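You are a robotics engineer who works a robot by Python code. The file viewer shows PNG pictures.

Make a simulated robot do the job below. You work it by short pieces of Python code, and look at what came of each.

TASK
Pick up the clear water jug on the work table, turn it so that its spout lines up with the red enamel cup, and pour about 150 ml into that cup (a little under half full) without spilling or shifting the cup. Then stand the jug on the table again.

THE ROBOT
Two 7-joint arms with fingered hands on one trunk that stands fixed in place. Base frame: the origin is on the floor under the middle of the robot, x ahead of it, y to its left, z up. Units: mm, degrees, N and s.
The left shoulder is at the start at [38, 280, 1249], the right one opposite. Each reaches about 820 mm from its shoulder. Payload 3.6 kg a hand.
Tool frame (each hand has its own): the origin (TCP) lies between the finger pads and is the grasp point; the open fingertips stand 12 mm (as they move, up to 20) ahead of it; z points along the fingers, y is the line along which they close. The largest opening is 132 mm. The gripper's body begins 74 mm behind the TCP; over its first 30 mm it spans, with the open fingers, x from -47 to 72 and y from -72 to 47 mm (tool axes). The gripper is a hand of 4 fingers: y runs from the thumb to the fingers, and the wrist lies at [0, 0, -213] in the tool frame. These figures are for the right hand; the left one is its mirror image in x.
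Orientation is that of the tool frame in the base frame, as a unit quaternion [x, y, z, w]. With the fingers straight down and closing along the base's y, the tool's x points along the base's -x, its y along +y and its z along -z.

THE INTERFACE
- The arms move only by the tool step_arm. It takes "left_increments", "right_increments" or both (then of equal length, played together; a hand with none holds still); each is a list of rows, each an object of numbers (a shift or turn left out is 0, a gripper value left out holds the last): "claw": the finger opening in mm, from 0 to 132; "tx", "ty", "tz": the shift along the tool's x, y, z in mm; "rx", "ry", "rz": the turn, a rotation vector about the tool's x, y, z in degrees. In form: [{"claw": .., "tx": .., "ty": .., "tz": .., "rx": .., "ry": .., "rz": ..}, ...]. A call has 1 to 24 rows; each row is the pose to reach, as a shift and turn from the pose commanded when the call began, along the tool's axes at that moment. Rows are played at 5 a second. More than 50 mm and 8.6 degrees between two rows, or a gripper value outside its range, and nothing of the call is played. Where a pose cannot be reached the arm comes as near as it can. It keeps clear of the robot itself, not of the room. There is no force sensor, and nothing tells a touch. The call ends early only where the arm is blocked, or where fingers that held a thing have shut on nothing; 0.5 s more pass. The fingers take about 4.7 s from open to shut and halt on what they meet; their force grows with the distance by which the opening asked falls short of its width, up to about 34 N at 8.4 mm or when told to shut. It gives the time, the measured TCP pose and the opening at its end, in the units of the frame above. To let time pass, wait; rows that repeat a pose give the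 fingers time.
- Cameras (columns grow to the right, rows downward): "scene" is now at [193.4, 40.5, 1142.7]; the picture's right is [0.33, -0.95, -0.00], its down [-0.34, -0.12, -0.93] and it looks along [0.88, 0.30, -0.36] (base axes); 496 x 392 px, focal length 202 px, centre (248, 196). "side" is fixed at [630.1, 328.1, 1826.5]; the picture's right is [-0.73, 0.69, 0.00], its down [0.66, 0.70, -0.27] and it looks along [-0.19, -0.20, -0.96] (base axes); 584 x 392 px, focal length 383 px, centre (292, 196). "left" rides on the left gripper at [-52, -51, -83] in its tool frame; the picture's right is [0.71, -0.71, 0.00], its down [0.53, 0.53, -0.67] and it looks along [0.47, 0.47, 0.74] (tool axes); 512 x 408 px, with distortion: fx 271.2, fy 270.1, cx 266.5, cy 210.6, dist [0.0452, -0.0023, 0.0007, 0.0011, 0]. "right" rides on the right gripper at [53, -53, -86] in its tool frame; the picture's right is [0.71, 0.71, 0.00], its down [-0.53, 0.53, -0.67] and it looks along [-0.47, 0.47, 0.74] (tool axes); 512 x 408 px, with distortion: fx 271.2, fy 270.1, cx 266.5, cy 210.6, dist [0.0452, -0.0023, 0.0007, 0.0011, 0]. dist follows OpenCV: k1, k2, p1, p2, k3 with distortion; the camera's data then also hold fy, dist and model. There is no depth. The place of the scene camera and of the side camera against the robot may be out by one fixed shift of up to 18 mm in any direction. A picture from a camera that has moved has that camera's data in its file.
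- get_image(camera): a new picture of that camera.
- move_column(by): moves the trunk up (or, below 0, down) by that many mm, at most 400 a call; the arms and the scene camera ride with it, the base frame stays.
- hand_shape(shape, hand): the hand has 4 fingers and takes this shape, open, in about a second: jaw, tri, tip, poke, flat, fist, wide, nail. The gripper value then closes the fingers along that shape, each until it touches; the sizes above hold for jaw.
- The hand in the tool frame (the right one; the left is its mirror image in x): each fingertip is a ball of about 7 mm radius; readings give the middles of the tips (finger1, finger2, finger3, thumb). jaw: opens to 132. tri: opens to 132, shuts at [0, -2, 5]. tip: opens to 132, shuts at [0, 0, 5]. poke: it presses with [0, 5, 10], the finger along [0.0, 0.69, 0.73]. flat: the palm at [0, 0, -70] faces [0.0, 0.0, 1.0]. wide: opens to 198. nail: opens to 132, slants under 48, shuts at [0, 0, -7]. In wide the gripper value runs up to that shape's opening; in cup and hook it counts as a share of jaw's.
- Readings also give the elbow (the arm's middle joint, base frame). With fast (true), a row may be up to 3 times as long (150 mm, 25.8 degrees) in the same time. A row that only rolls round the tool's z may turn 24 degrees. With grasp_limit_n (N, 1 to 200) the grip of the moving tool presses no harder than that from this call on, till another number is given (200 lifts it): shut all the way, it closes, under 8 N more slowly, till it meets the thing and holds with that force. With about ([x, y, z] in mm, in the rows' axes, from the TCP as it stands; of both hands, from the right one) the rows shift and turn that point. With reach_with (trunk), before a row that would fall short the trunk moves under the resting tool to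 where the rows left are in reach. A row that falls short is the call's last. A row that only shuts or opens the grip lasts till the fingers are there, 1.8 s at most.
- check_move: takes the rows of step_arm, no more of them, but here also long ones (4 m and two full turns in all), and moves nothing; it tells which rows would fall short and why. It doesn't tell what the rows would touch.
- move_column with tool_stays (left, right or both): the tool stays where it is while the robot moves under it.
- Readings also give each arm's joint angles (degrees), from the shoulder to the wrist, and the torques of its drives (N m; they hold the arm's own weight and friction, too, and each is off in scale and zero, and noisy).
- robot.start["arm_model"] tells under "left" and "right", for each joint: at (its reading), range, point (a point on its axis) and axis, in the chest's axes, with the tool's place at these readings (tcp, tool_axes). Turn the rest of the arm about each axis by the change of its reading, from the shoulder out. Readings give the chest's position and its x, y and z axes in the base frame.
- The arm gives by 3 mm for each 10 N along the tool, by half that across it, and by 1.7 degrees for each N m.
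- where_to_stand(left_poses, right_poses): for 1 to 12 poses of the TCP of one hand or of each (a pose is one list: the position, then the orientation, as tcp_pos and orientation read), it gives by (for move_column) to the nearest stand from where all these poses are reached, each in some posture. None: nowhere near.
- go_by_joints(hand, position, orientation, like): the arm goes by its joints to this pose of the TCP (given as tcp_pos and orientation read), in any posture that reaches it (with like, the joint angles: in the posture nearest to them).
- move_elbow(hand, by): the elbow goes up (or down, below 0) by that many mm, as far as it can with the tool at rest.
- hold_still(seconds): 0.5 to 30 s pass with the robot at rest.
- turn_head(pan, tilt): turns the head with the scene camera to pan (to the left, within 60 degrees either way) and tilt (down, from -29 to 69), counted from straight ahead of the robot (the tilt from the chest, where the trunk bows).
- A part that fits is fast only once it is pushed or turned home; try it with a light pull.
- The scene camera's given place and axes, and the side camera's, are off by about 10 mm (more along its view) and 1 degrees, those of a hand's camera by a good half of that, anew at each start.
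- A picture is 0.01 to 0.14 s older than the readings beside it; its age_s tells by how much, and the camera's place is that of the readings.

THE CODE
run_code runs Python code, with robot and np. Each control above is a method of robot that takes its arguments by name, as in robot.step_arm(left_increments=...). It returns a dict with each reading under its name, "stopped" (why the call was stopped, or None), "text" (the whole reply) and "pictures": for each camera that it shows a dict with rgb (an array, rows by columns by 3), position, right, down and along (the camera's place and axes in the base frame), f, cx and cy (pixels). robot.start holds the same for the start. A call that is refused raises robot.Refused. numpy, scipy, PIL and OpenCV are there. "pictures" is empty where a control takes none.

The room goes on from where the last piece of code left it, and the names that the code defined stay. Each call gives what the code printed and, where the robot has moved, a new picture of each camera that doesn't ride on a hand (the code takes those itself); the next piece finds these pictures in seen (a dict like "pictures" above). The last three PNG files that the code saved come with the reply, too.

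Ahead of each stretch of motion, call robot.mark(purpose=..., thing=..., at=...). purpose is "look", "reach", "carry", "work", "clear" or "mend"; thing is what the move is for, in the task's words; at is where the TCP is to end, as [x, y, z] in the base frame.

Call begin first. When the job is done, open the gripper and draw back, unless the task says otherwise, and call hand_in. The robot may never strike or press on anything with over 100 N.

Request:
begin()

```text
The code runs in /workdir/runs/start0.
time: 0.0
left_tcp_pos: [346.5, 376.2, 1193.6]
left_orientation: [0.0, 1.0, 0.0, 0.0]
left_width: 131.8
left_shape: jaw
left_fingertips: [[-72.7, -0.1, 4.8], [0.6, 72.3, 5.5], [72.7, -0.1, 5.4], [-0.6, -72.8, 5.2]]
left_joint angles: [56.4, 83.4, -22.5, 118.0, -71.9, 114.5, -37.5]
left_joint torques: [9.6, 5.54, 4.56, -1.88, -0.12, -0.04, -0.1]
left_elbow: [168.4, 566.3, 1280.8]
right_tcp_pos: [418.1, -11.9, 1220.0]
right_orientation: [-0.001, 1.0, 0.0, -0.001]
right_width: 131.9
right_shape: jaw
right_fingertips: [[72.2, 0.3, 5.7], [0.2, 71.6, 5.7], [-71.6, -0.4, 5.4], [0.8, -73.4, 5.2]]
right_joint angles: [97.9, 23.7, -51.9, 82.3, 96.6, -112.5, -8.7]
right_joint torques: [14.68, 4.94, 5.35, -0.16, 0.01, -0.15, 0.01]
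right_elbow: [348.3, -271.0, 1321.1]
trunk travel left (down, up): [-516.0, 160.0]
chest position: [3.0, 0.6, 1238.9]
chest axes: [[1.0, 0.0004, -0.0086], [-0.0004, 1.0, -0.0001], [0.0086, 0.0001, 1.0]]
head pan, tilt: [19.0, 20.8]
at 0 s; pictures: scene, side
```

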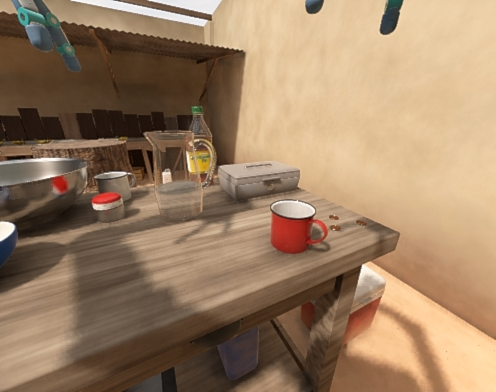

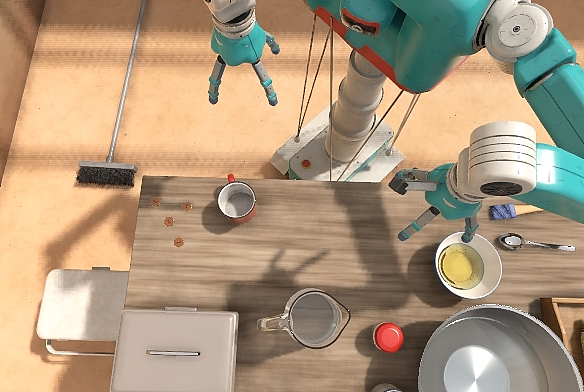

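```python
from PIL import Image
import cv2, json
S=robot.start
print(S.keys())
for k,v in S.items():
    if k not in('pictures','text'): print(k,v)
def cam(p): return {k:(np.round(v,4).tolist() if isinstance(v,(list,np.ndarray)) else v) for k,v in p.items() if k!='rgb'}
P={}
for c in ['scene','side','left','right']:
    r=robot.get_image(camera=c); P[c]=r['pictures'][c]; print(c,cam(P[c]))
def save(p,name,box=None,s=2):
    im=Image.fromarray(np.asarray(p['rgb']).astype(np.uint8))
    if box: im=im.crop(box)
    im=im.resize((int(im.width*s),int(im.height*s)),Image.BICUBIC); im.save(name)
save(P['scene'],'a.png',(120,90,360,270),5)
save(P['side'],'b.png',(190,160,420,380),5)
im=np.hstack([P['left']['rgb'],P['right']['rgb']]);Image.fromarray(im).resize((1536,612)).save('c.png')
```

```text
dict_keys(['stopped', 'text', 'time', 'left_tcp_pos', 'left_orientation', 'left_width', 'left_shape', 'left_fingertips', 'left_joint angles', 'left_joint torques', 'left_elbow', 'right_tcp_pos', 'right_orientation', 'right_width', 'right_shape', 'right_fingertips', 'right_joint angles', 'right_joint torques', 'right_elbow', 'trunk travel left (down, up)', 'chest position', 'chest axes', 'head pan, tilt', 'pictures', 'arm_model'])
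stopped None
time 0.0
left_tcp_pos [346.5, 376.2, 1193.6]
left_orientation [0.0, 1.0, 0.0, 0.0]
left_width 131.8
left_shape jaw
left_fingertips [[-72.7, -0.1, 4.8], [0.6, 72.3, 5.5], [72.7, -0.1, 5.4], [-0.6, -72.8, 5.2]]
left_joint angles [56.4, 83.4, -22.5, 118.0, -71.9, 114.5, -37.5]
left_joint torques [9.6, 5.54, 4.56, -1.88, -0.12, -0.04, -0.1]
left_elbow [168.4, 566.3, 1280.8]
right_tcp_pos [418.1, -11.9, 1220.0]
right_orientation [-0.001, 1.0, 0.0, -0.001]
right_width 131.9
right_shape jaw
right_fingertips [[72.2, 0.3, 5.7], [0.2, 71.6, 5.7], [-71.6, -0.4, 5.4], [0.8, -73.4, 5.2]]
right_joint angles [97.9, 23.7, -51.9, 82.3, 96.6, -112.5, -8.7]
right_joint torques [14.68, 4.94, 5.35, -0.16, 0.01, -0.15, 0.01]
right_elbow [348.3, -271.0, 1321.1]
trunk travel left (down, up) [-516.0, 160.0]
chest position [3.0, 0.6, 1238.9]
chest axes [[1.0, 0.0004, -0.0086], [-0.0004, 1.0, -0.0001], [0.0086, 0.0001, 1.0]]
head pan, tilt [19.0, 20.8]
arm_model {'left': {'at': [56.39, 83.39, -22.48, 118.01, -71.95, 114.48, -37.49], 'range': [[-66.0, 170.0], [-23.0, 147.0], [-147.0, 147.0], [2.0, 144.0], [-164.0, 164.0], [-115.0, 115.0], [-172.0, 172.0]], 'point': [[18.9, 214.5, 1.5], [35.7, 279.9, 10.1], [67.1, 367.9, 15.5], [163.9, 564.0, 42.7], [234.3, 517.3, 89.7], [342.1, 375.9, 171.8], [342.6, 375.9, 116.8]], 'axis': [[0.0002, -0.9553, -0.2956], [0.5529, -0.2461, 0.796], [-0.3359, -0.9401, -0.0574], [0.4931, -0.1237, -0.8611], [-0.5507, 0.7219, -0.4191], [0.7931, 0.6091, 0.0069], [-0.0086, -0.0001, 1.0]], 'slides': [False, False, False, False, False, False, False], 'tcp': [344.0, 375.9, -41.1], 'tool_axes': [[-1.0, -0.0005, -0.0086], [-0.0005, 1.0, 0.0001], [0.0086, 0.0001, -1.0]]}, 'right': {'at': [97.91, 23.7, -51.88, 82.3, 96.62, -112.48, -8.66], 'range': [[-66.0, 170.0], [-23.0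, 147.0], [-147.0, 147.0], [2.0, 144.0], [-164.0, 164.0], [-115.0, 115.0], [-172.0, 172.0]], 'point': [[18.9, -214.6, 1.5], [38.8, -275.9, 23.3], [130.9, -282.3, 38.8], [345.9, -270.0, 85.5], [386.8, -191.4, 124.2], [413.2, -12.5, 199.3], [413.7, -12.4, 144.3]], 'axis': [[-0.0002, -0.9554, 0.2955], [0.1384, -0.2927, -0.9462], [0.984, -0.0679, 0.1649], [-0.1784, -0.3585, 0.9163], [0.1349, 0.9136, 0.3837], [0.9887, -0.1495, 0.0082], [0.0084, 0.0002, -1.0]], 'slides': [False, False, False, False, False, False, False], 'tcp': [415.0, -12.4, -13.6], 'tool_axes': [[-1.0, -0.0011, -0.0084], [-0.0011, 1.0, 0.0002], [0.0084, 0.0002, -1.0]]}}
scene {'position': [193.4, 40.5, 1142.7], 'right': [0.3263, -0.9453, -0.0002], 'down': [-0.3365, -0.1159, -0.9345], 'along': [0.8834, 0.305, -0.3559], 'f': 201.8, 'cx': 248.0, 'cy': 196.0, 'age_s': 0.041}
side {'position': [630.1, 328.1, 1826.5], 'right': [-0.7263, 0.6874, 0.0], 'down': [0.662, 0.6994, -0.2695], 'along': [-0.1852, -0.1957, -0.963], 'f': 383.2, 'cx': 292.0, 'cy': 196.0, 'age_s': 0.047}
left {'position': [398.2, 324.9, 1275.6], 'right': [-0.707, -0.7072, 0.0001], 'down': [-0.5259, 0.5259, 0.6685], 'along': [-0.4728, 0.4725, -0.7437], 'f': 271.2, 'cx': 266.5, 'cy': 210.6, 'fy': 270.1, 'dist': [0.0452, -0.0023, 0.0007, 0.0011, 0.0], 'model': 'radial', 'age_s': 0.025}
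right {'position': [366.4, -65.7, 1305.3], 'right': [-0.7081, 0.7061, 0.001], 'down': [0.5265, 0.527, 0.6671], 'along': [0.4705, 0.4729, -0.745], 'f': 271.2, 'cx': 266.5, 'cy': 210.6, 'fy': 270.1, 'dist': [0.0452, -0.0023, 0.0007, 0.0011, 0.0], 'model': 'radial', 'age_s': 0.019}
at 0 s; pictures: a.png, b.png, c.png
```

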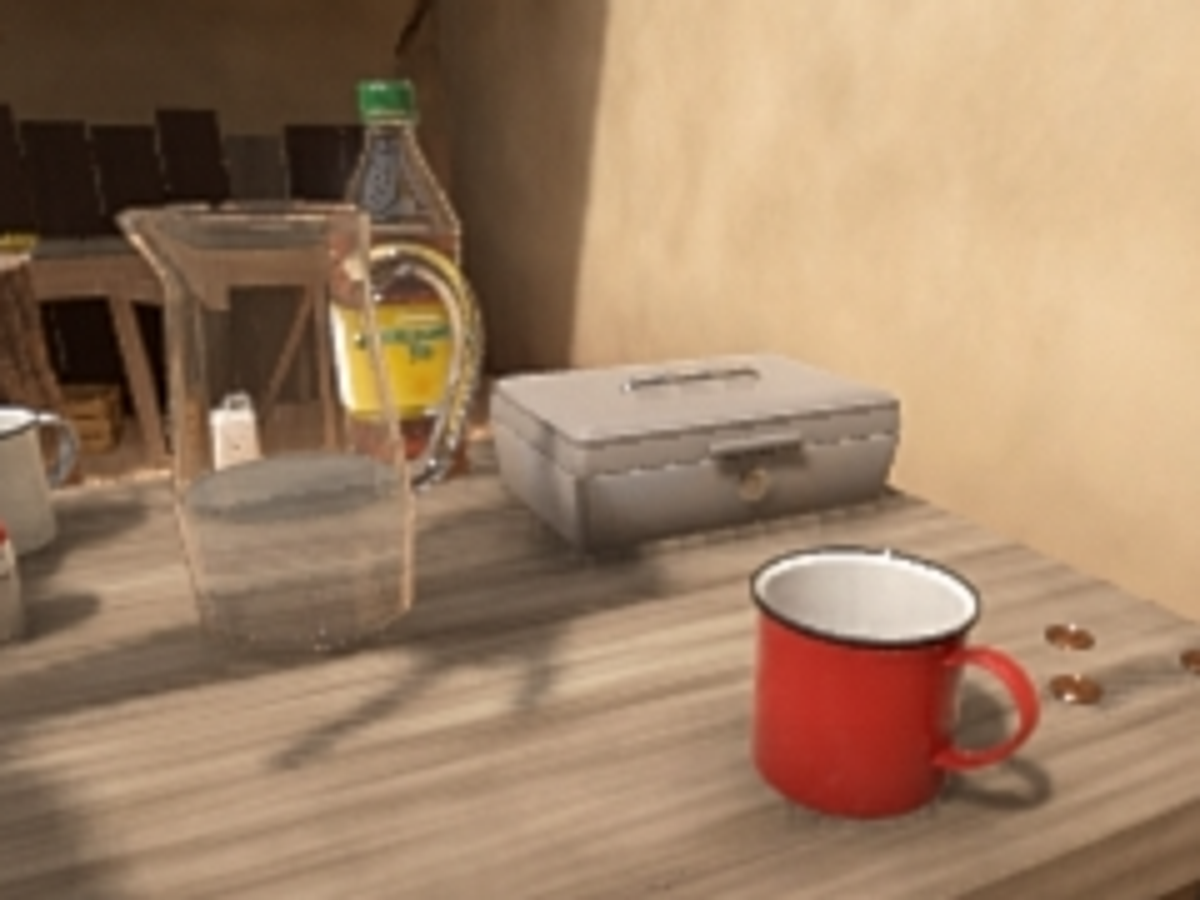

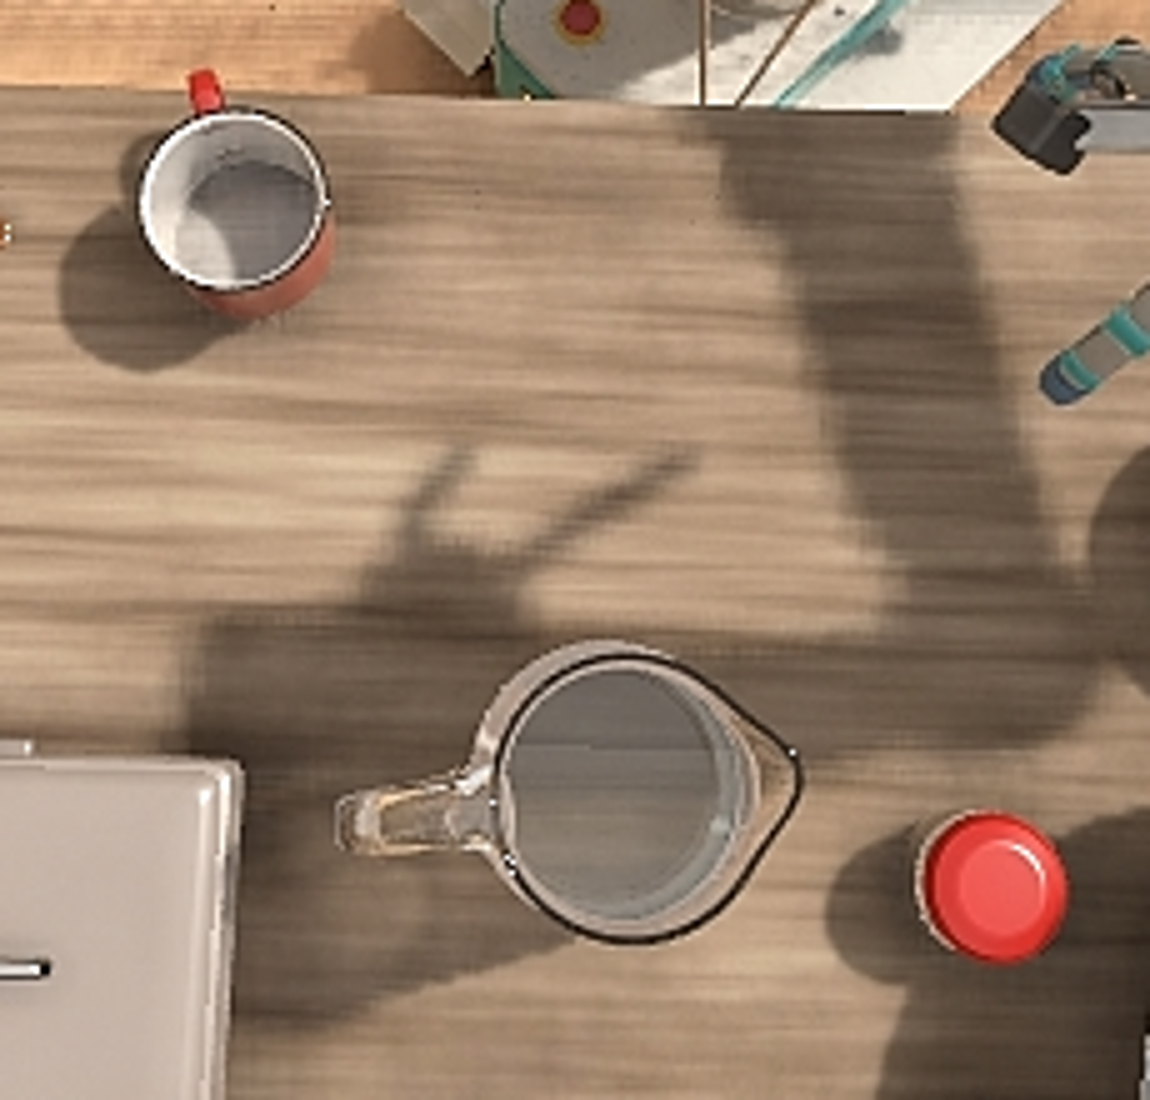

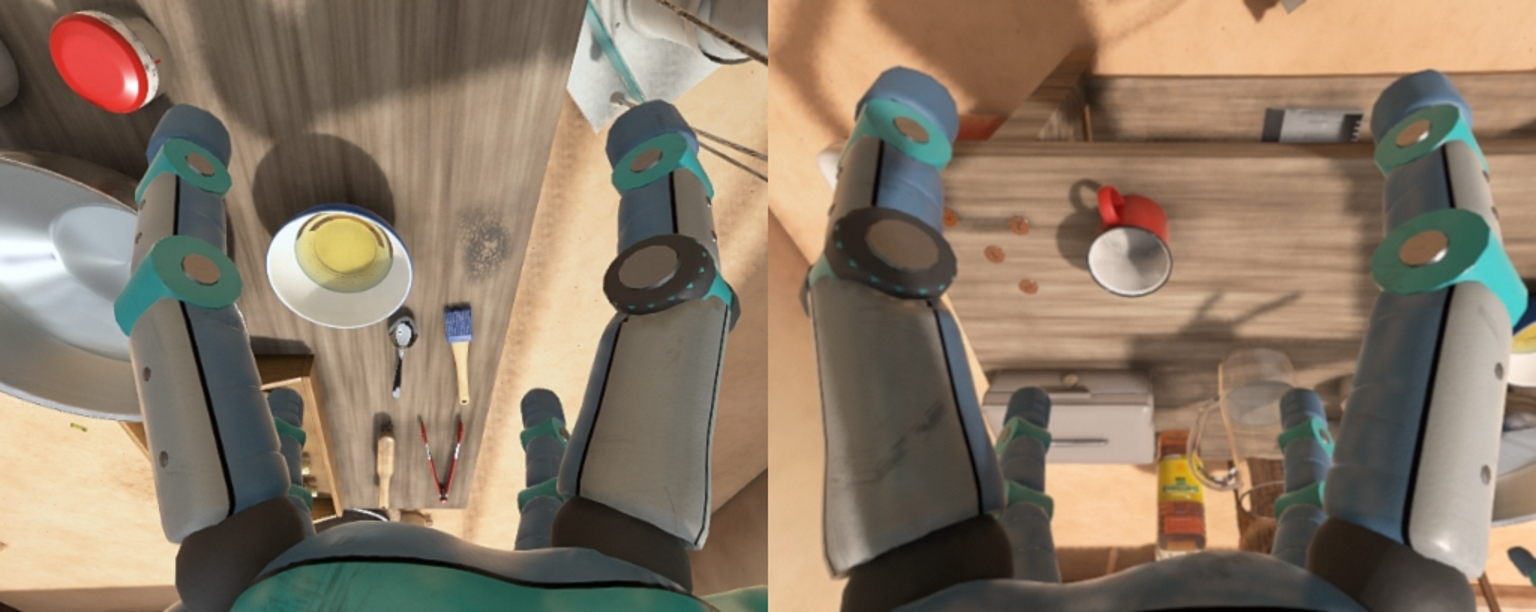

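```python
from scipy.spatial.transform import Rotation as Rot
from scipy.optimize import least_squares
from PIL import ImageDraw
def Kd(p):
    return np.array([[p['f'],0,p['cx']],[0,p.get('fy',p['f']),p['cy']],[0,0,1.]]), np.array(p.get('dist',[0,0,0,0,0.]),float)
def Rc(p): return np.array([p['right'],p['down'],p['along']],float)
def ray(p,uv):
    K,d=Kd(p); n=cv2.undistortPoints(np.array([[uv]],float),K,d)[0,0]
    v=Rc(p).T@np.array([n[0],n[1],1]); return np.array(p['position'],float), v/np.linalg.norm(v)
def proj(p,X):
    X=np.atleast_2d(np.array(X,float)); K,d=Kd(p)
    Xc=(X-np.array(p['position']))@Rc(p).T
    return cv2.projectPoints(Xc,np.zeros(3),np.zeros(3),K,d)[0][:,0]
def onz(p,uv,z):
    o,v=ray(p,uv); return o+v*(z-o[2])/v[2]
def tri(obs):
    A=np.zeros((3,3));b=np.zeros(3)
    for p,uv in obs:
        o,v=ray(p,uv);M=np.eye(3)-np.outer(v,v);A+=M;b+=M@o
    X=np.linalg.solve(A,b)
    return X.round(1),[round(float(np.linalg.norm(np.cross(X-ray(p,uv)[0],ray(p,uv)[1]))),1) for p,uv in obs]
def grid(p,name,box,s,step=10,pts=None,curves=None):
    im=Image.fromarray(np.asarray(p['rgb']).astype(np.uint8)).crop(box)
    im=im.resize((int(im.width*s),int(im.height*s)),Image.BICUBIC)
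    d=ImageDraw.Draw(im)
    if step:
        for u in range((box[0]//step+1)*step,box[2],step):
            x=(u-box[0]+.5)*s; d.line([x,0,x,8],fill='cyan'); d.text((x+2,8),str(u),fill='cyan')
        for v in range((box[1]//step+1)*step,box[3],step):
            y=(v-box[1]+.5)*s; d.line([0,y,8,y],fill='cyan'); d.text((10,y-5),str(v),fill='cyan')
    if pts is not None:
        for u,v in pts:
            x=(u-box[0]+.5)*s;y=(v-box[1]+.5)*s; d.ellipse([x-1.5,y-1.5,x+1.5,y+1.5],fill='lime')
    if name: im.save(name)
    return im
sc,sd,rh,lh=P['scene'],P['side'],P['right'],P['left']
def A(x,y): return (120+x/5-.5,90+y/5-.5)
def B(x,y): return (190+x/5-.5,160+y/5-.5)
def Cc(x,y): return ((x-768)/1.5-.5,y/1.5-.5)
print('cup rim',tri([(sc,A(866,596)),(sd,B(234,200)),(rh,Cc(1129,261))]))
print('coin',tri([(sc,A(1070,636)),(sd,(178.5,242)),(rh,Cc(1028,286))]))
print('coin',tri([(sc,A(1075,689)),(sd,(169,221.5)),(rh,Cc(994,254))]))
print('spout',tri([(sc,A(120,218)),(sd,B(802,772))]))
print('corner',tri([(sc,(399,233)),(sd,(142,176))]))
grid(sc,'a.png',(0,90,496,392),3,20)
grid(sd,'b.png',(100,150,584,392),3,20)
grid(rh,'c.png',(60,60,440,400),4,20)
```

```text
cup rim (array([560.8,  72. , 973.2]), [6.8, 4.2, 8.9])
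coin (array([724.8,  15.8, 893.6]), [33.6, 18.0, 19.2])
coin (array([717.5, -24.1, 875.3]), [2.7, 6.3, 4.7])
spout (array([ 565.9,  414.2, 1113.1]), [2.8, 2.8])
corner (array([ 693.6, -160.6,  896.2]), [2.5, 2.5])
at 0 s; pictures: a.png, b.png, c.png
```

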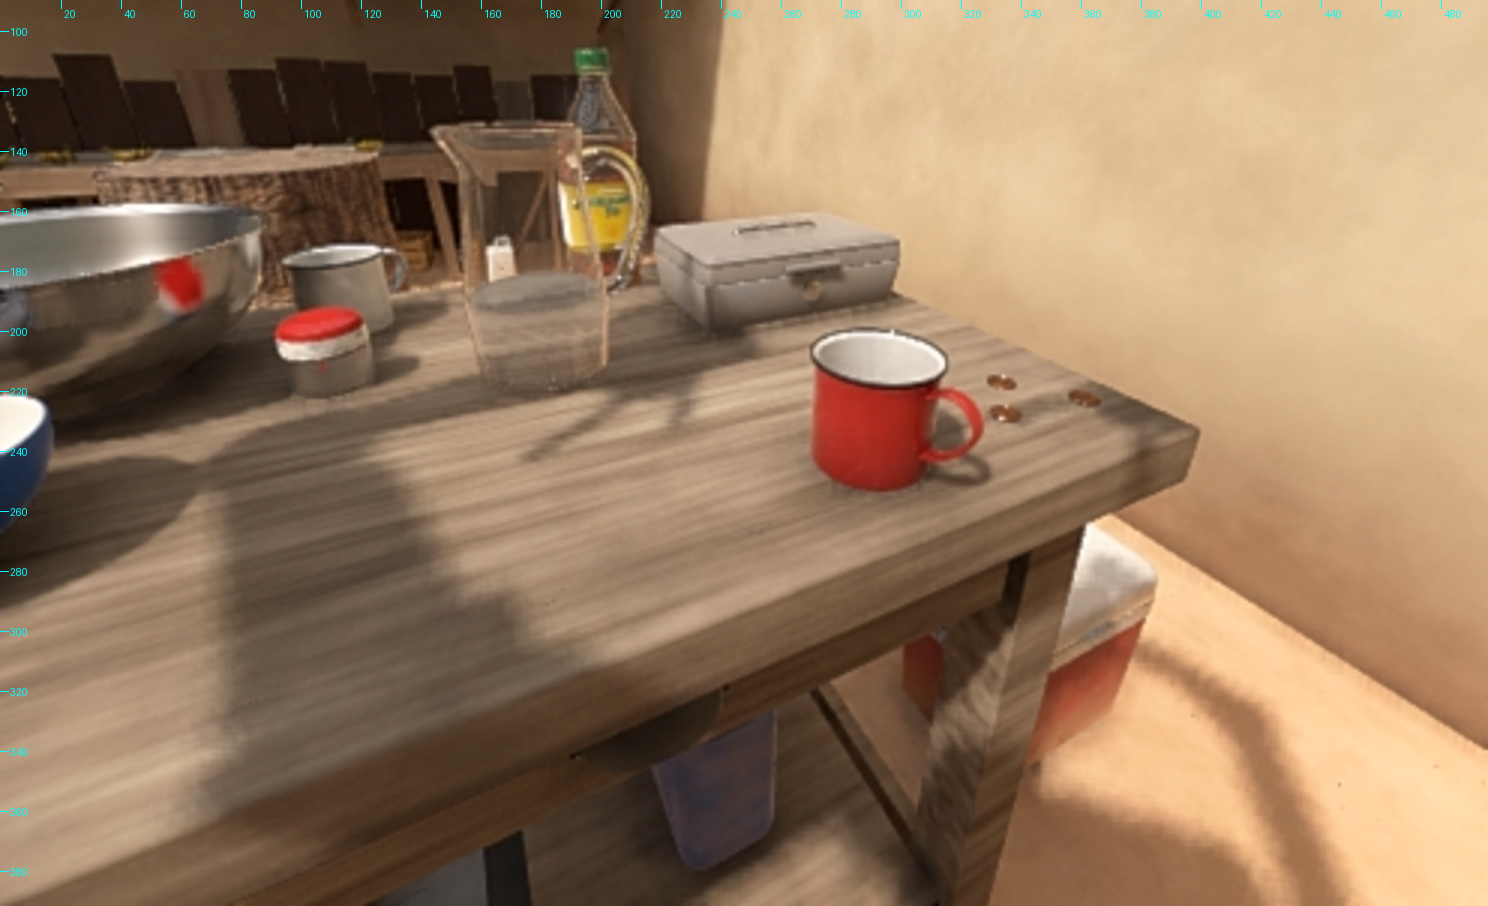

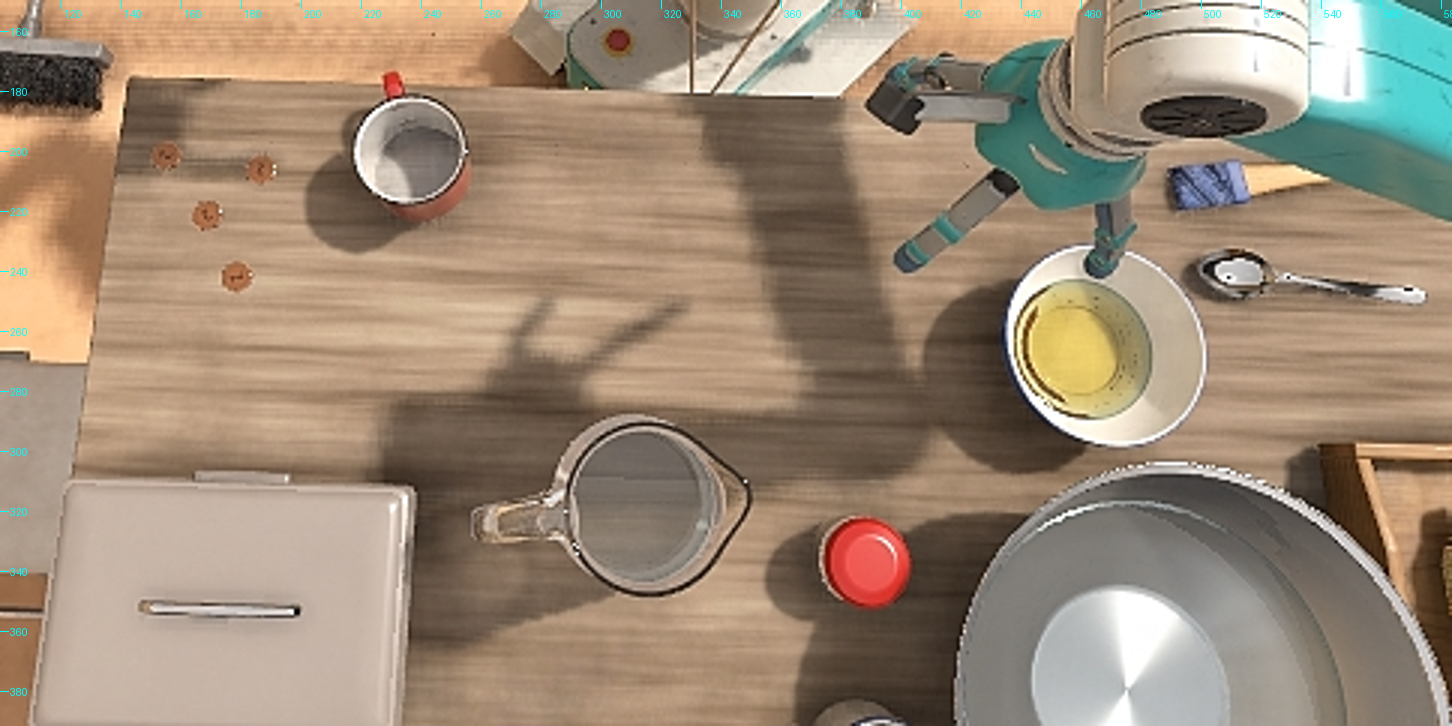

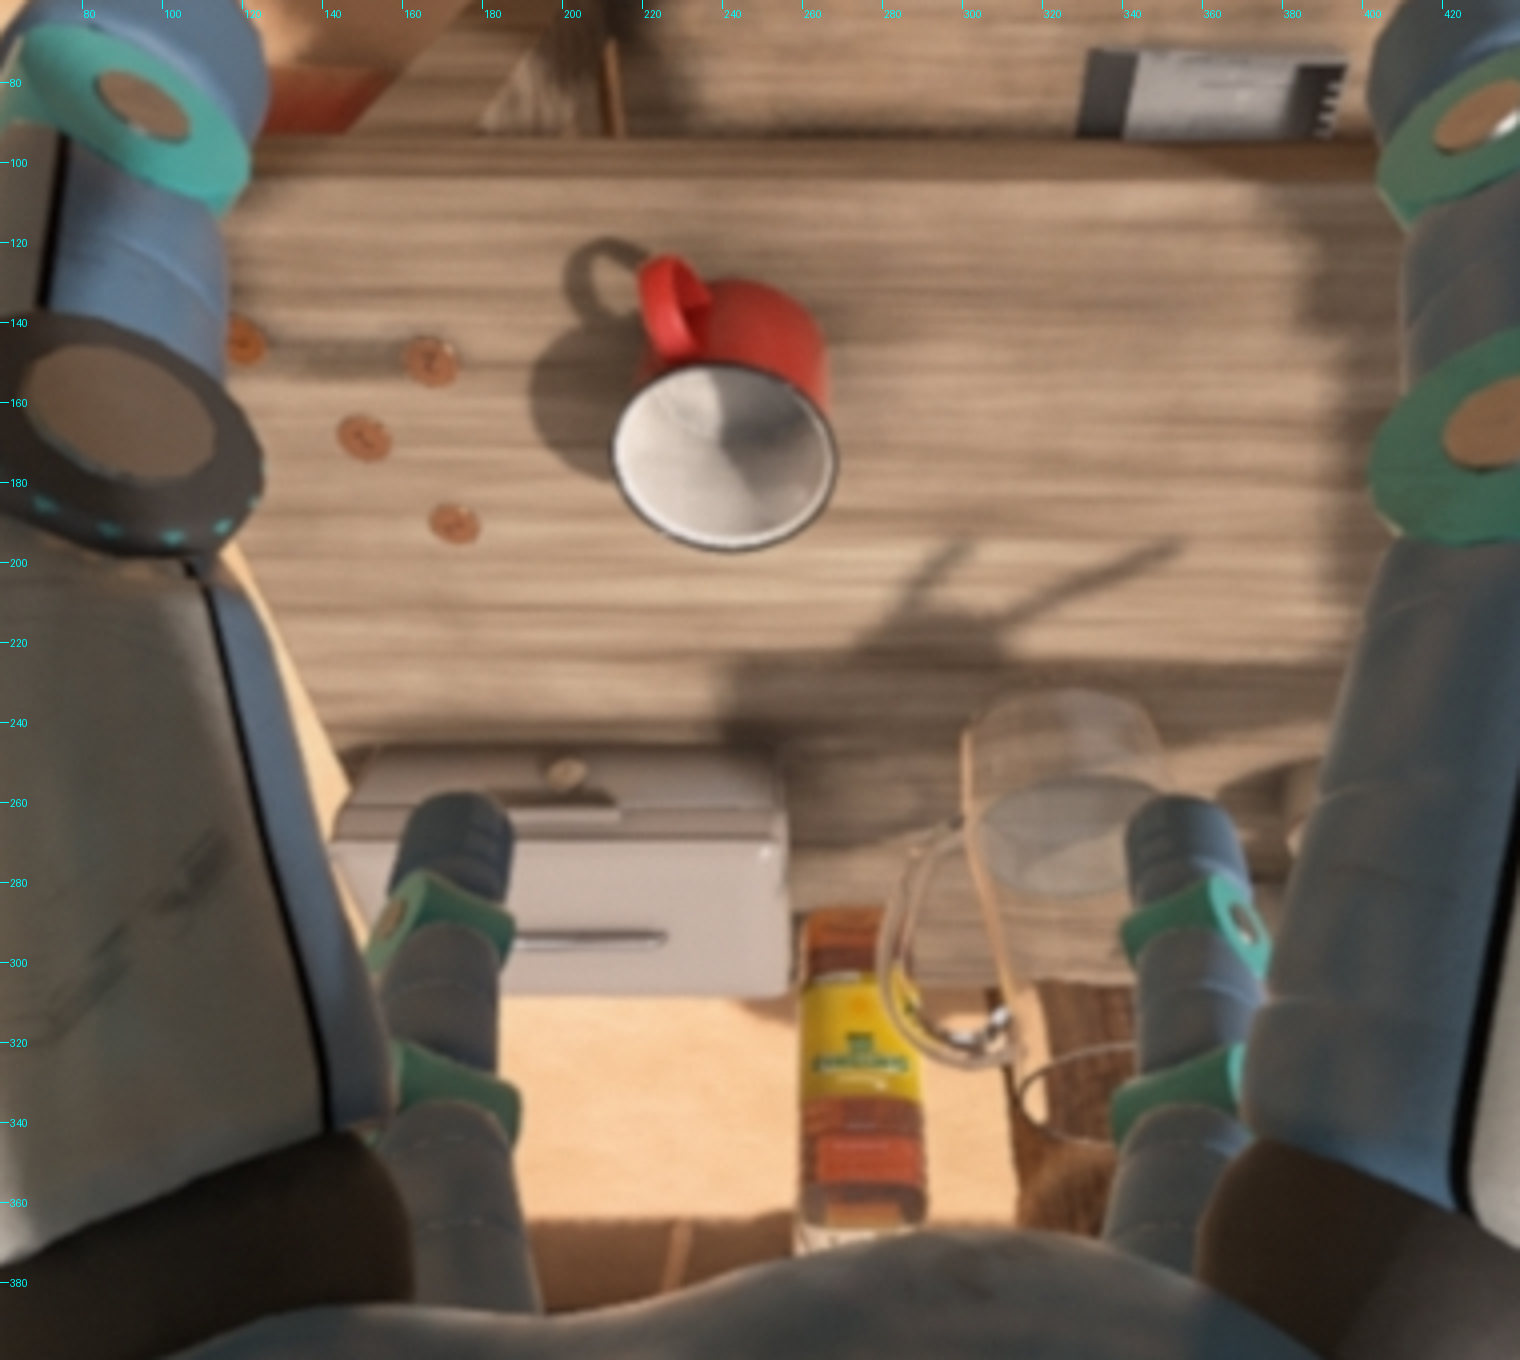

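```python
def T(r,h):
    return np.array(r[h+'_tcp_pos'],float),Rot.from_quat(r[h+'_orientation'])
def tips(r,h):
    p,R=T(r,h); return p+R.apply(np.array(r[h+'_fingertips']))
allt=np.vstack([tips(S,'left'),tips(S,'right')])
print(allt.round(1)); print(proj(sd,allt).round(1)); print(proj(sc,allt).round(1))
print(proj(rh,allt[4:]).round(1)); print(proj(lh,allt[:4]).round(1))
i1=grid(sd,None,(190,0,300,120),7,10,proj(sd,allt)); i2=grid(sd,None,(380,140,500,260),7,10,proj(sd,allt))
def hcat(ims,name):
    W=sum(i.width for i in ims);H=max(i.height for i in ims);o=Image.new('RGB',(W,H));x=0
    for i in ims:o.paste(i,(x,0));x+=i.width
    o.save(name)
hcat([i1,i2],'a.png')
hcat([grid(sc,None,(0,0,100,90),7,10,proj(sc,allt)),grid(sc,None,(295,0,415,90),7,10,proj(sc,allt))],'b.png')
grid(lh,'c.png',(0,0,512,408),3,20,proj(lh,allt[:4]))
```

```text
[[ 419.2  376.1 1188.8]
 [ 345.9  448.5 1188.1]
 [ 273.8  376.1 1188.2]
 [ 347.1  303.4 1188.4]
 [ 345.9  -11.7 1214.4]
 [ 417.7   59.7 1214.3]
 [ 489.7  -12.2 1214.5]
 [ 417.4  -85.3 1214.8]]
[[402.8 235.2]
 [464.1 236.5]
 [458.6 178.7]
 [399.6 177.4]
 [277.3  54.9]
 [275.  104.2]
 [217.9 102.7]
 [221.9  52.8]]
[[  75.8   84.3]
 [ -31.    78.9]
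 [-125.6   56.7]
 [  47.5   69.8]
 [ 462.5  -47.1]
 [ 310.2   32.5]
 [ 382.2   48.7]
 [ 537.4    2.8]]
[[442.2  67.7]
 [360.7 269. ]
 [176.9 269.2]
 [ 97.   62.8]]
[[ 86.   62.2]
 [173.6 273.1]
 [362.2 273.1]
 [448.9  59.7]]
at 0 s; pictures: a.png, b.png, c.png
```

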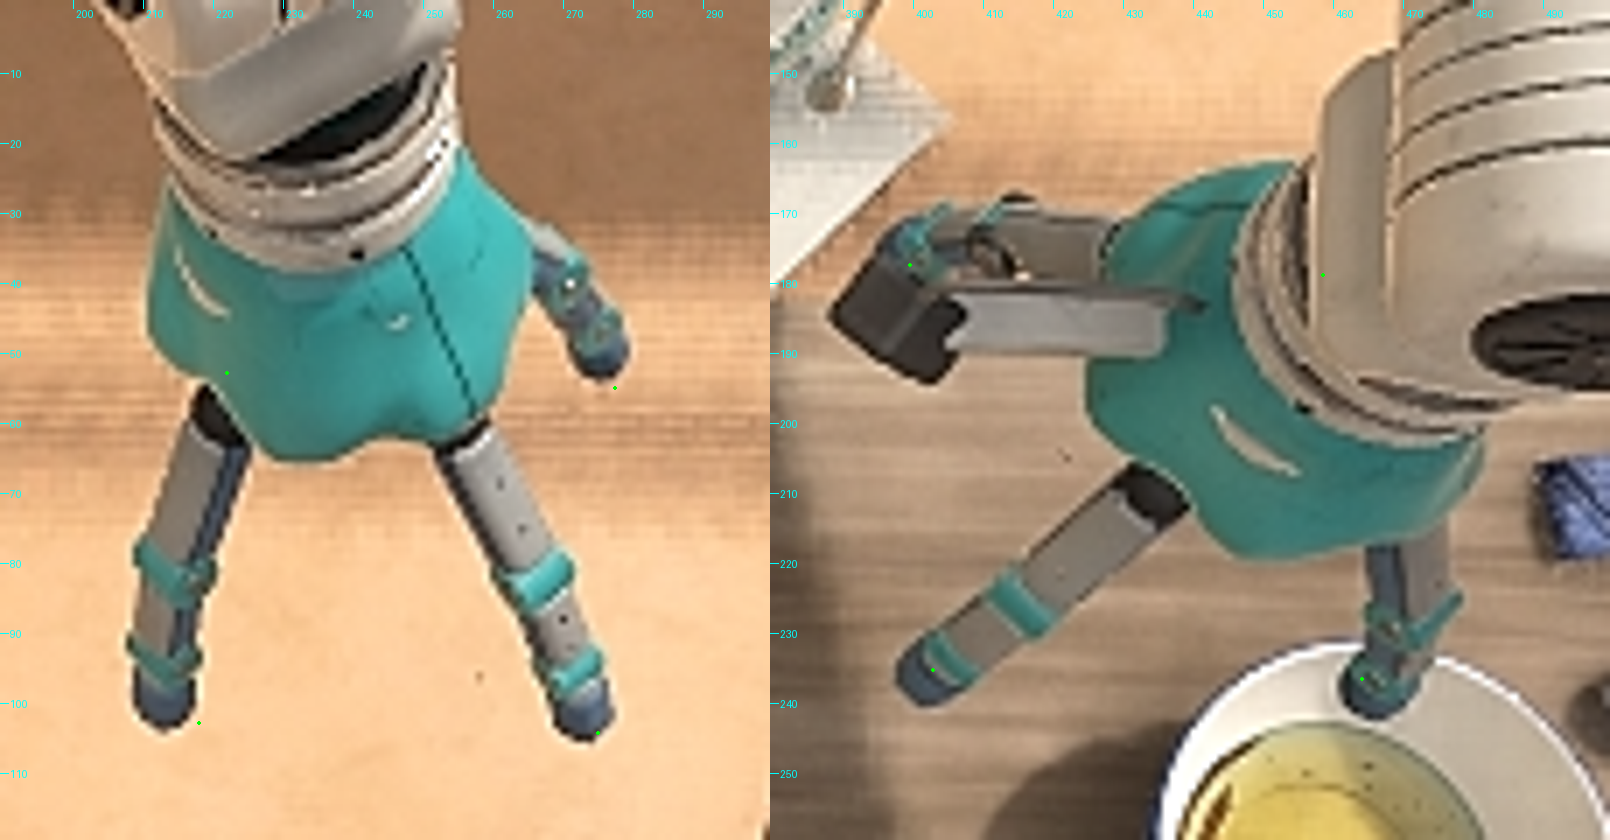

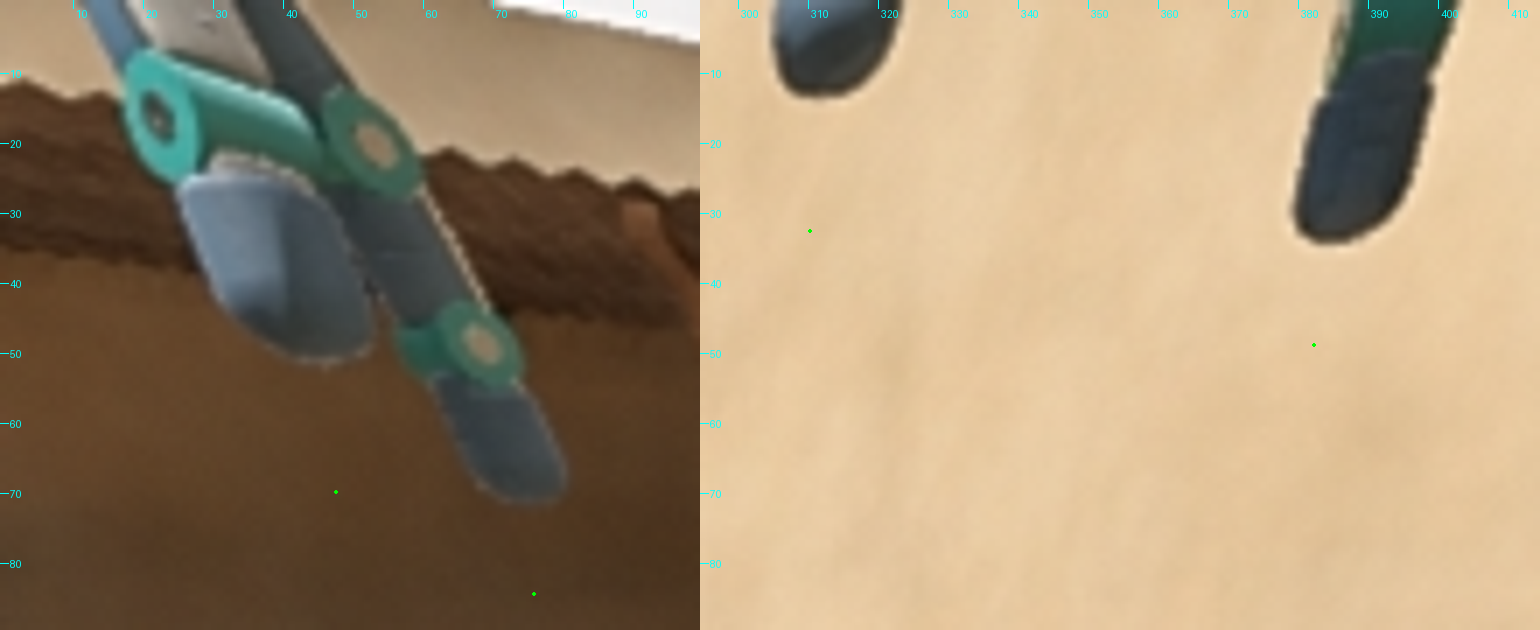

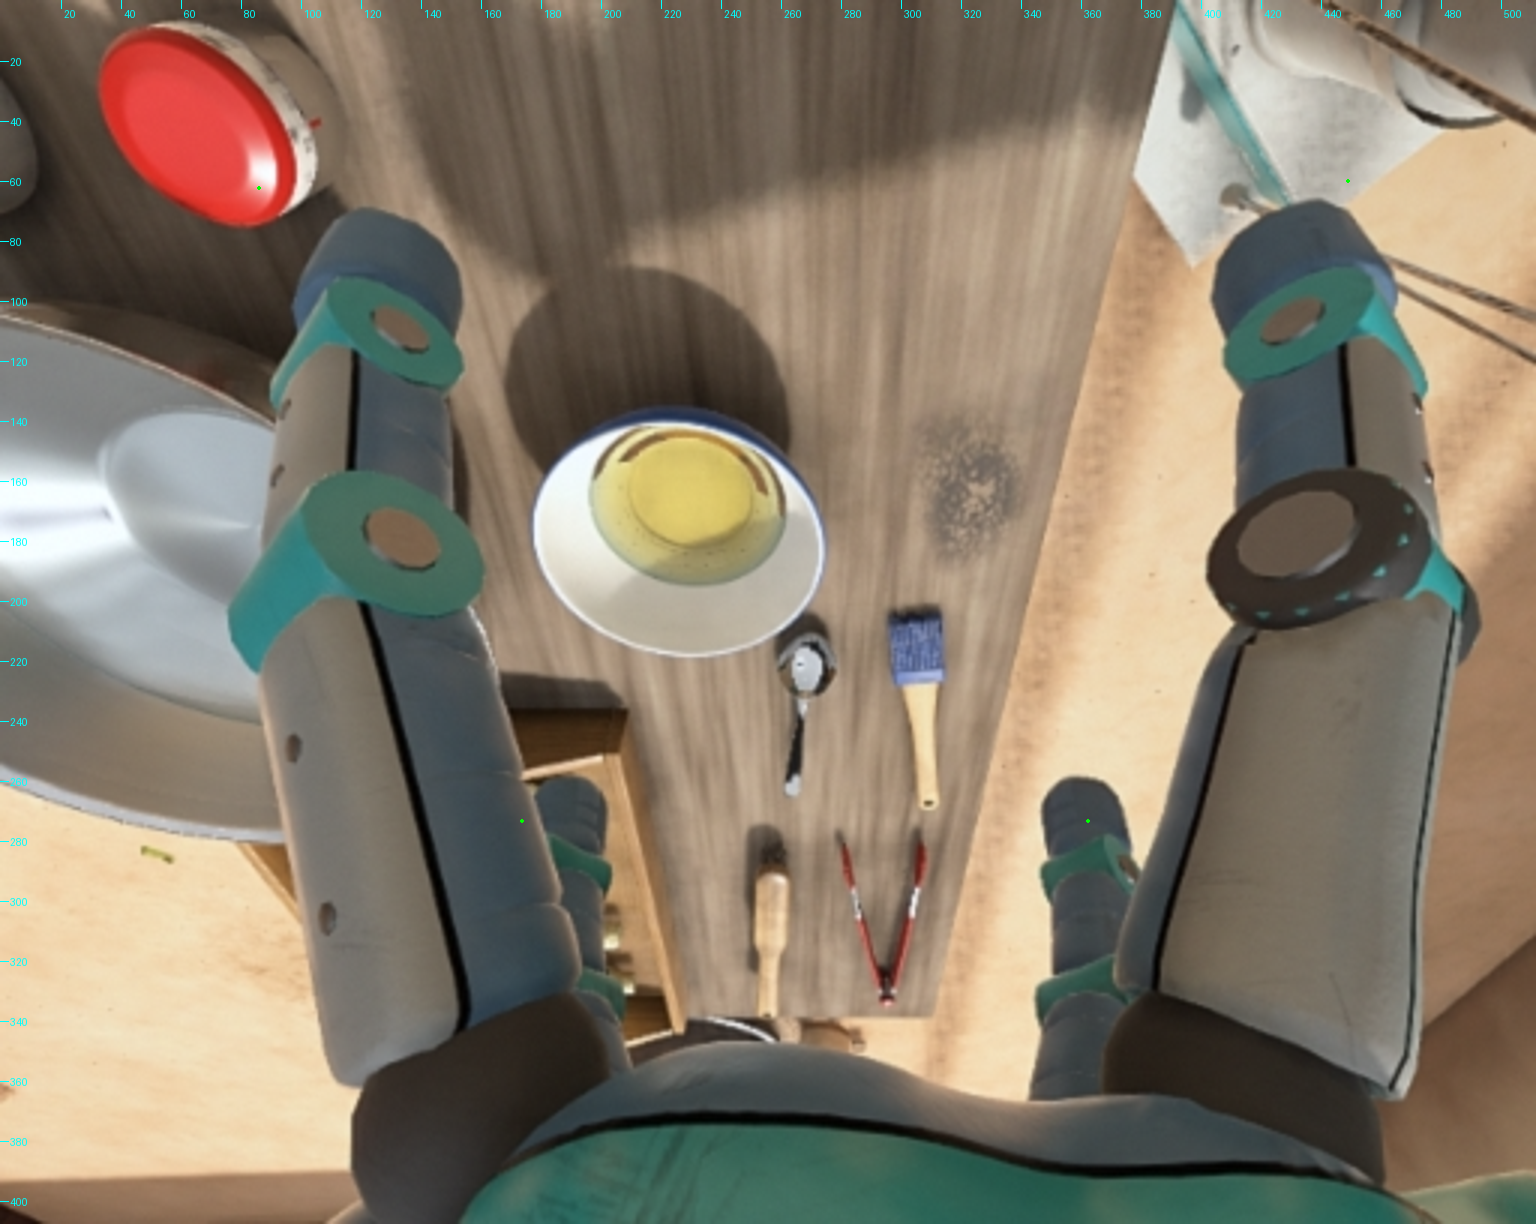

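```python
def a_(x,y): return (x/3-.5,90+y/3-.5)
def b_(x,y): return (100+x/3-.5,150+y/3-.5)
def c_(x,y): return (60+x/4-.5,60+y/4-.5)
def l_(x,y): return (x/3-.5,y/3-.5)
PIC={'sc':('scene',sc),'sd':('side',sd),'rh':('right',rh),'lh':('left',lh)}
known=[('sd',allt[4],(275.2,49.5),1),('sd',allt[5],(272.9,101),1),('sd',allt[6],(213,99.5),1),('sd',allt[0],(401.8,236),1),('sd',allt[1],(465.3,237.7),1),
('sc',allt[0],(74.3,66),1.5),('sc',allt[3],(43.5,43),2),('sc',allt[5],(313,6),1.5),('sc',allt[6],(386.5,28.5),1.5),
('lh',allt[0],(124,92),4),('lh',allt[1],(189.5,269.5),2),('lh',allt[2],(359,270),2),('lh',allt[3],(435,90),4),
('rh',allt[4],(435,73),4),('rh',allt[5],(354.5,270),2),('rh',allt[6],(174,269.5),2),('rh',allt[7],(95,72),4)]
free={ # name:(height above table or None, obs)
'c1':(1.5,{'sd':b_(166,156),'rh':c_(241,341),'sc':a_(1084,398)}),
'c2':(1.5,{'sd':b_(261,169),'rh':c_(432,361),'sc':a_(1005,413)}),
'c3':(1.5,{'sd':b_(207,215),'rh':c_(365,438),'sc':a_(1001,382)}),
'c4':(1.5,{'sd':b_(237,276),'rh':c_(455,524)}),
'corner':(0,{'sd':b_(129,77),'sc':a_(1199,429)}),
'sh1':(0,{'sd':b_(549,299),'rh':c_(966,541),'sc':a_(676,424)}),
'sh2':(0,{'sd':b_(685,302),'rh':c_(1180,545),'sc':a_(524,459)}),
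'h1':(None,{'sd':b_(143,607),'sc':a_(815,224)}),
'h2':(None,{'sd':b_(298,611),'sc':a_(737,231),'rh':c_(665,937)}),
'lock':(None,{'rh':c_(567,773),'sc':a_(812,291)}),
'jar':(None,{'sd':b_(868,562),'sc':a_(319,320),'lh':l_(192,125)}),
'cup':(None,{'sc':A(866,594),'sd':B(234,200),'rh':c_(724,458)}),
'bowl':(None,{'sd':b_(1105,345),'lh':l_(680,546)}),
'spoon':(None,{'sd':b_(1425,296),'lh':l_(792,795)}),
'stain':(0,{'sd':b_(967,165),'sc':a_(250,704)}),
'brush':(None,{'sd':b_(1246,183),'lh':l_(917,683)}),
'spout':(None,{'sc':A(120,218),'sd':B(802,772)}),
}
free.pop('stain')
CN=['scene','side','right','left']
def corr(p,x):
    q=dict(p); R=Rc(p); q['position']=np.array(p['position'])+R.T@x[:3]
    R2=(R.T@Rot.from_rotvec(np.radians(x[3:6])).as_matrix()).T
    q['right'],q['down'],q['along']=R2; return q
def bundle():
    names=list(free)
    X0=[tri([(PIC[k][1],uv) for k,uv in free[n][1].items()])[0] for n in names]
    x0=np.r_[np.zeros(24),890,np.ravel(X0)]
    def res(x):
        cs={k:corr(p,x[6*CN.index(c):][:6]) for k,(c,p) in PIC.items()}
        r=[]
        for i,c in enumerate(CN):
            s=[14,14,16,1,1,1] if i<2 else [5,5,7,.6,.6,.6]
            r+=list(x[6*i:6*i+6]/s)
        for k,X,uv,s in known: r+=list((proj(cs[k],X)[0]-uv)/s)
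        for j,n in enumerate(names):
            X=x[25+3*j:28+3*j];h,o=free[n]
            if h is not None:r.append((X[2]-x[24]-h)/.5)
            for k,uv in o.items(): r+=list((proj(cs[k],X)[0]-uv)/.7)
        return np.array(r)
    s=least_squares(res,x0,loss='soft_l1')
    cov=np.linalg.inv(s.jac.T@s.jac); sg=np.sqrt(np.diag(cov))
    print('cost',s.cost,len(s.fun),'table',s.x[24].round(1),sg[24].round(1))
    for i,c in enumerate(CN):print(c,s.x[6*i:6*i+6].round(2),sg[6*i:6*i+6].round(2))
    for j,n in enumerate(names):print(n,s.x[25+3*j:28+3*j].round(1),sg[25+3*j:28+3*j].round(1))
    print(np.round(s.fun[24:],1))
    return {c:s.x[6*i:6*i+6] for i,c in enumerate(CN)},s.x[24]
CORR,ZT=bundle()
```

```text
cost 13.642528041602683 145 table 880.0 3.0
scene [-0.73 17.77  3.29 -0.61  0.13 -0.46] [2.04 2.46 1.46 0.46 0.26 0.2 ]
side [ 1.77 -1.   17.09 -0.18  0.27 -0.32] [4.74 5.11 2.59 0.41 0.37 0.18]
right [ 2.04 -0.83 -2.59  0.02  0.01 -0.45] [1.04 1.14 1.13 0.32 0.25 0.29]
left [ -3.05  -2.23 -14.07  -0.27  -0.34  -0.28] [1.42 1.34 1.22 0.43 0.42 0.35]
c1 [704.8 -81.  881.5] [3.5 2.2 3. ]
c2 [654.7 -18.9 881.6] [3.1 1.8 3. ]
c3 [711.5 -18.7 881.5] [3.4 1.9 3. ]
c4 [725.2  37.4 881.5] [3.4 1.9 3. ]
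corner [ 685.2 -159.5  880. ] [3.7 2.8 3. ]
sh1 [553.4 222.4 880. ] [2.5 1.9 3. ]
sh2 [476.9 299.8 880. ] [2.3 2.2 3. ]
h1 [905.9 197.1 964.3] [4.  2.2 5. ]
h2 [830.4 271.3 964.4] [3.3 2.  4. ]
lock [810.2 174.3 910.7] [7.5 3.5 6. ]
jar [517.7 524.6 937.3] [2.3 2.4 3.2]
cup [559.3  74.  957.5] [2.3 1.3 2.5]
bowl [279.6 538.9 947. ] [3.4 4.  7.7]
spoon [ 37.4 704.9 888.4] [ 9.3  7.6 12. ]
brush [ 74.6 545.7 897.9] [ 9.7  5.5 13.2]
spout [ 559.8  415.  1088.8] [1.7 1.7 2.4]
[-0.3  1.  -0.7 -0.1  0.5 -0.4  0.7  0.2 -0.1  0.2 -0.6 -0.2  0.1  0.6
  0.6 -0.2  0.2 -0.5  0.6 -0.3 -0.5 -0.   0.7  0.3 -0.6 -0.3 -1.1  0.9
  0.2  0.1  0.1 -0.2  0.4 -0.8  0.   0.5  0.1 -0.8 -0.4 -1.1 -0.2  0.1
  0.1  0.1 -0.1 -0.1 -0.1  0.2  0.   0.2  0.2 -0.1  0.   0.2  0.1  0.
  0.1  0.1 -0.1 -0.1 -0.1  0.1 -0.3 -0.  -0.5 -0.  -0.5 -0.4 -0.3  0.
 -1.3 -0.   0.  -1.1  0.6  1.4 -0.5  0.2 -0.2 -0.  -0.  -0.   0.  -0.3
 -0.2 -0.3  0.6  0.1  0.4  0.2  0.3  0.5  0.4  0.9 -0.3  1.3  0.2 -0.1
  0.1 -0.3  0.5 -0.6 -0.6  0.1  0.4  0.  -0.  -0.  -0.   0.  -0.1 -0.1
 -0.1 -0.   0.1  0.1  0.   0.2 -0.   0.2 -0. ]
at 0 s; pictures: none, as the robot has not moved
```

```python
def shot(c,n=1):
    ps=[robot.get_image(camera=c)['pictures'][c] for _ in range(n)]
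    p=dict(ps[-1]); p['rgb']=np.mean([q['rgb'] for q in ps],0).round().astype(np.uint8); p['raw']={k:v for k,v in ps[-1].items() if k!='rgb'}
    return corr(p,CORR[c])
sc0,sd0,rh0=shot('scene',4),shot('side',4),shot('right',4)
print(np.abs(sc0['rgb'].astype(int)-sc['rgb']).mean())
grid(sc0,'a.png',(135,120,225,228),11,5)
grid(sd0,'b.png',(250,278,360,356),12,5)
grid(rh0,'c.png',(270,225,380,355),9,5)
```

```text
0.6459310538731622
at 0 s; pictures: a.png, b.png, c.png
```

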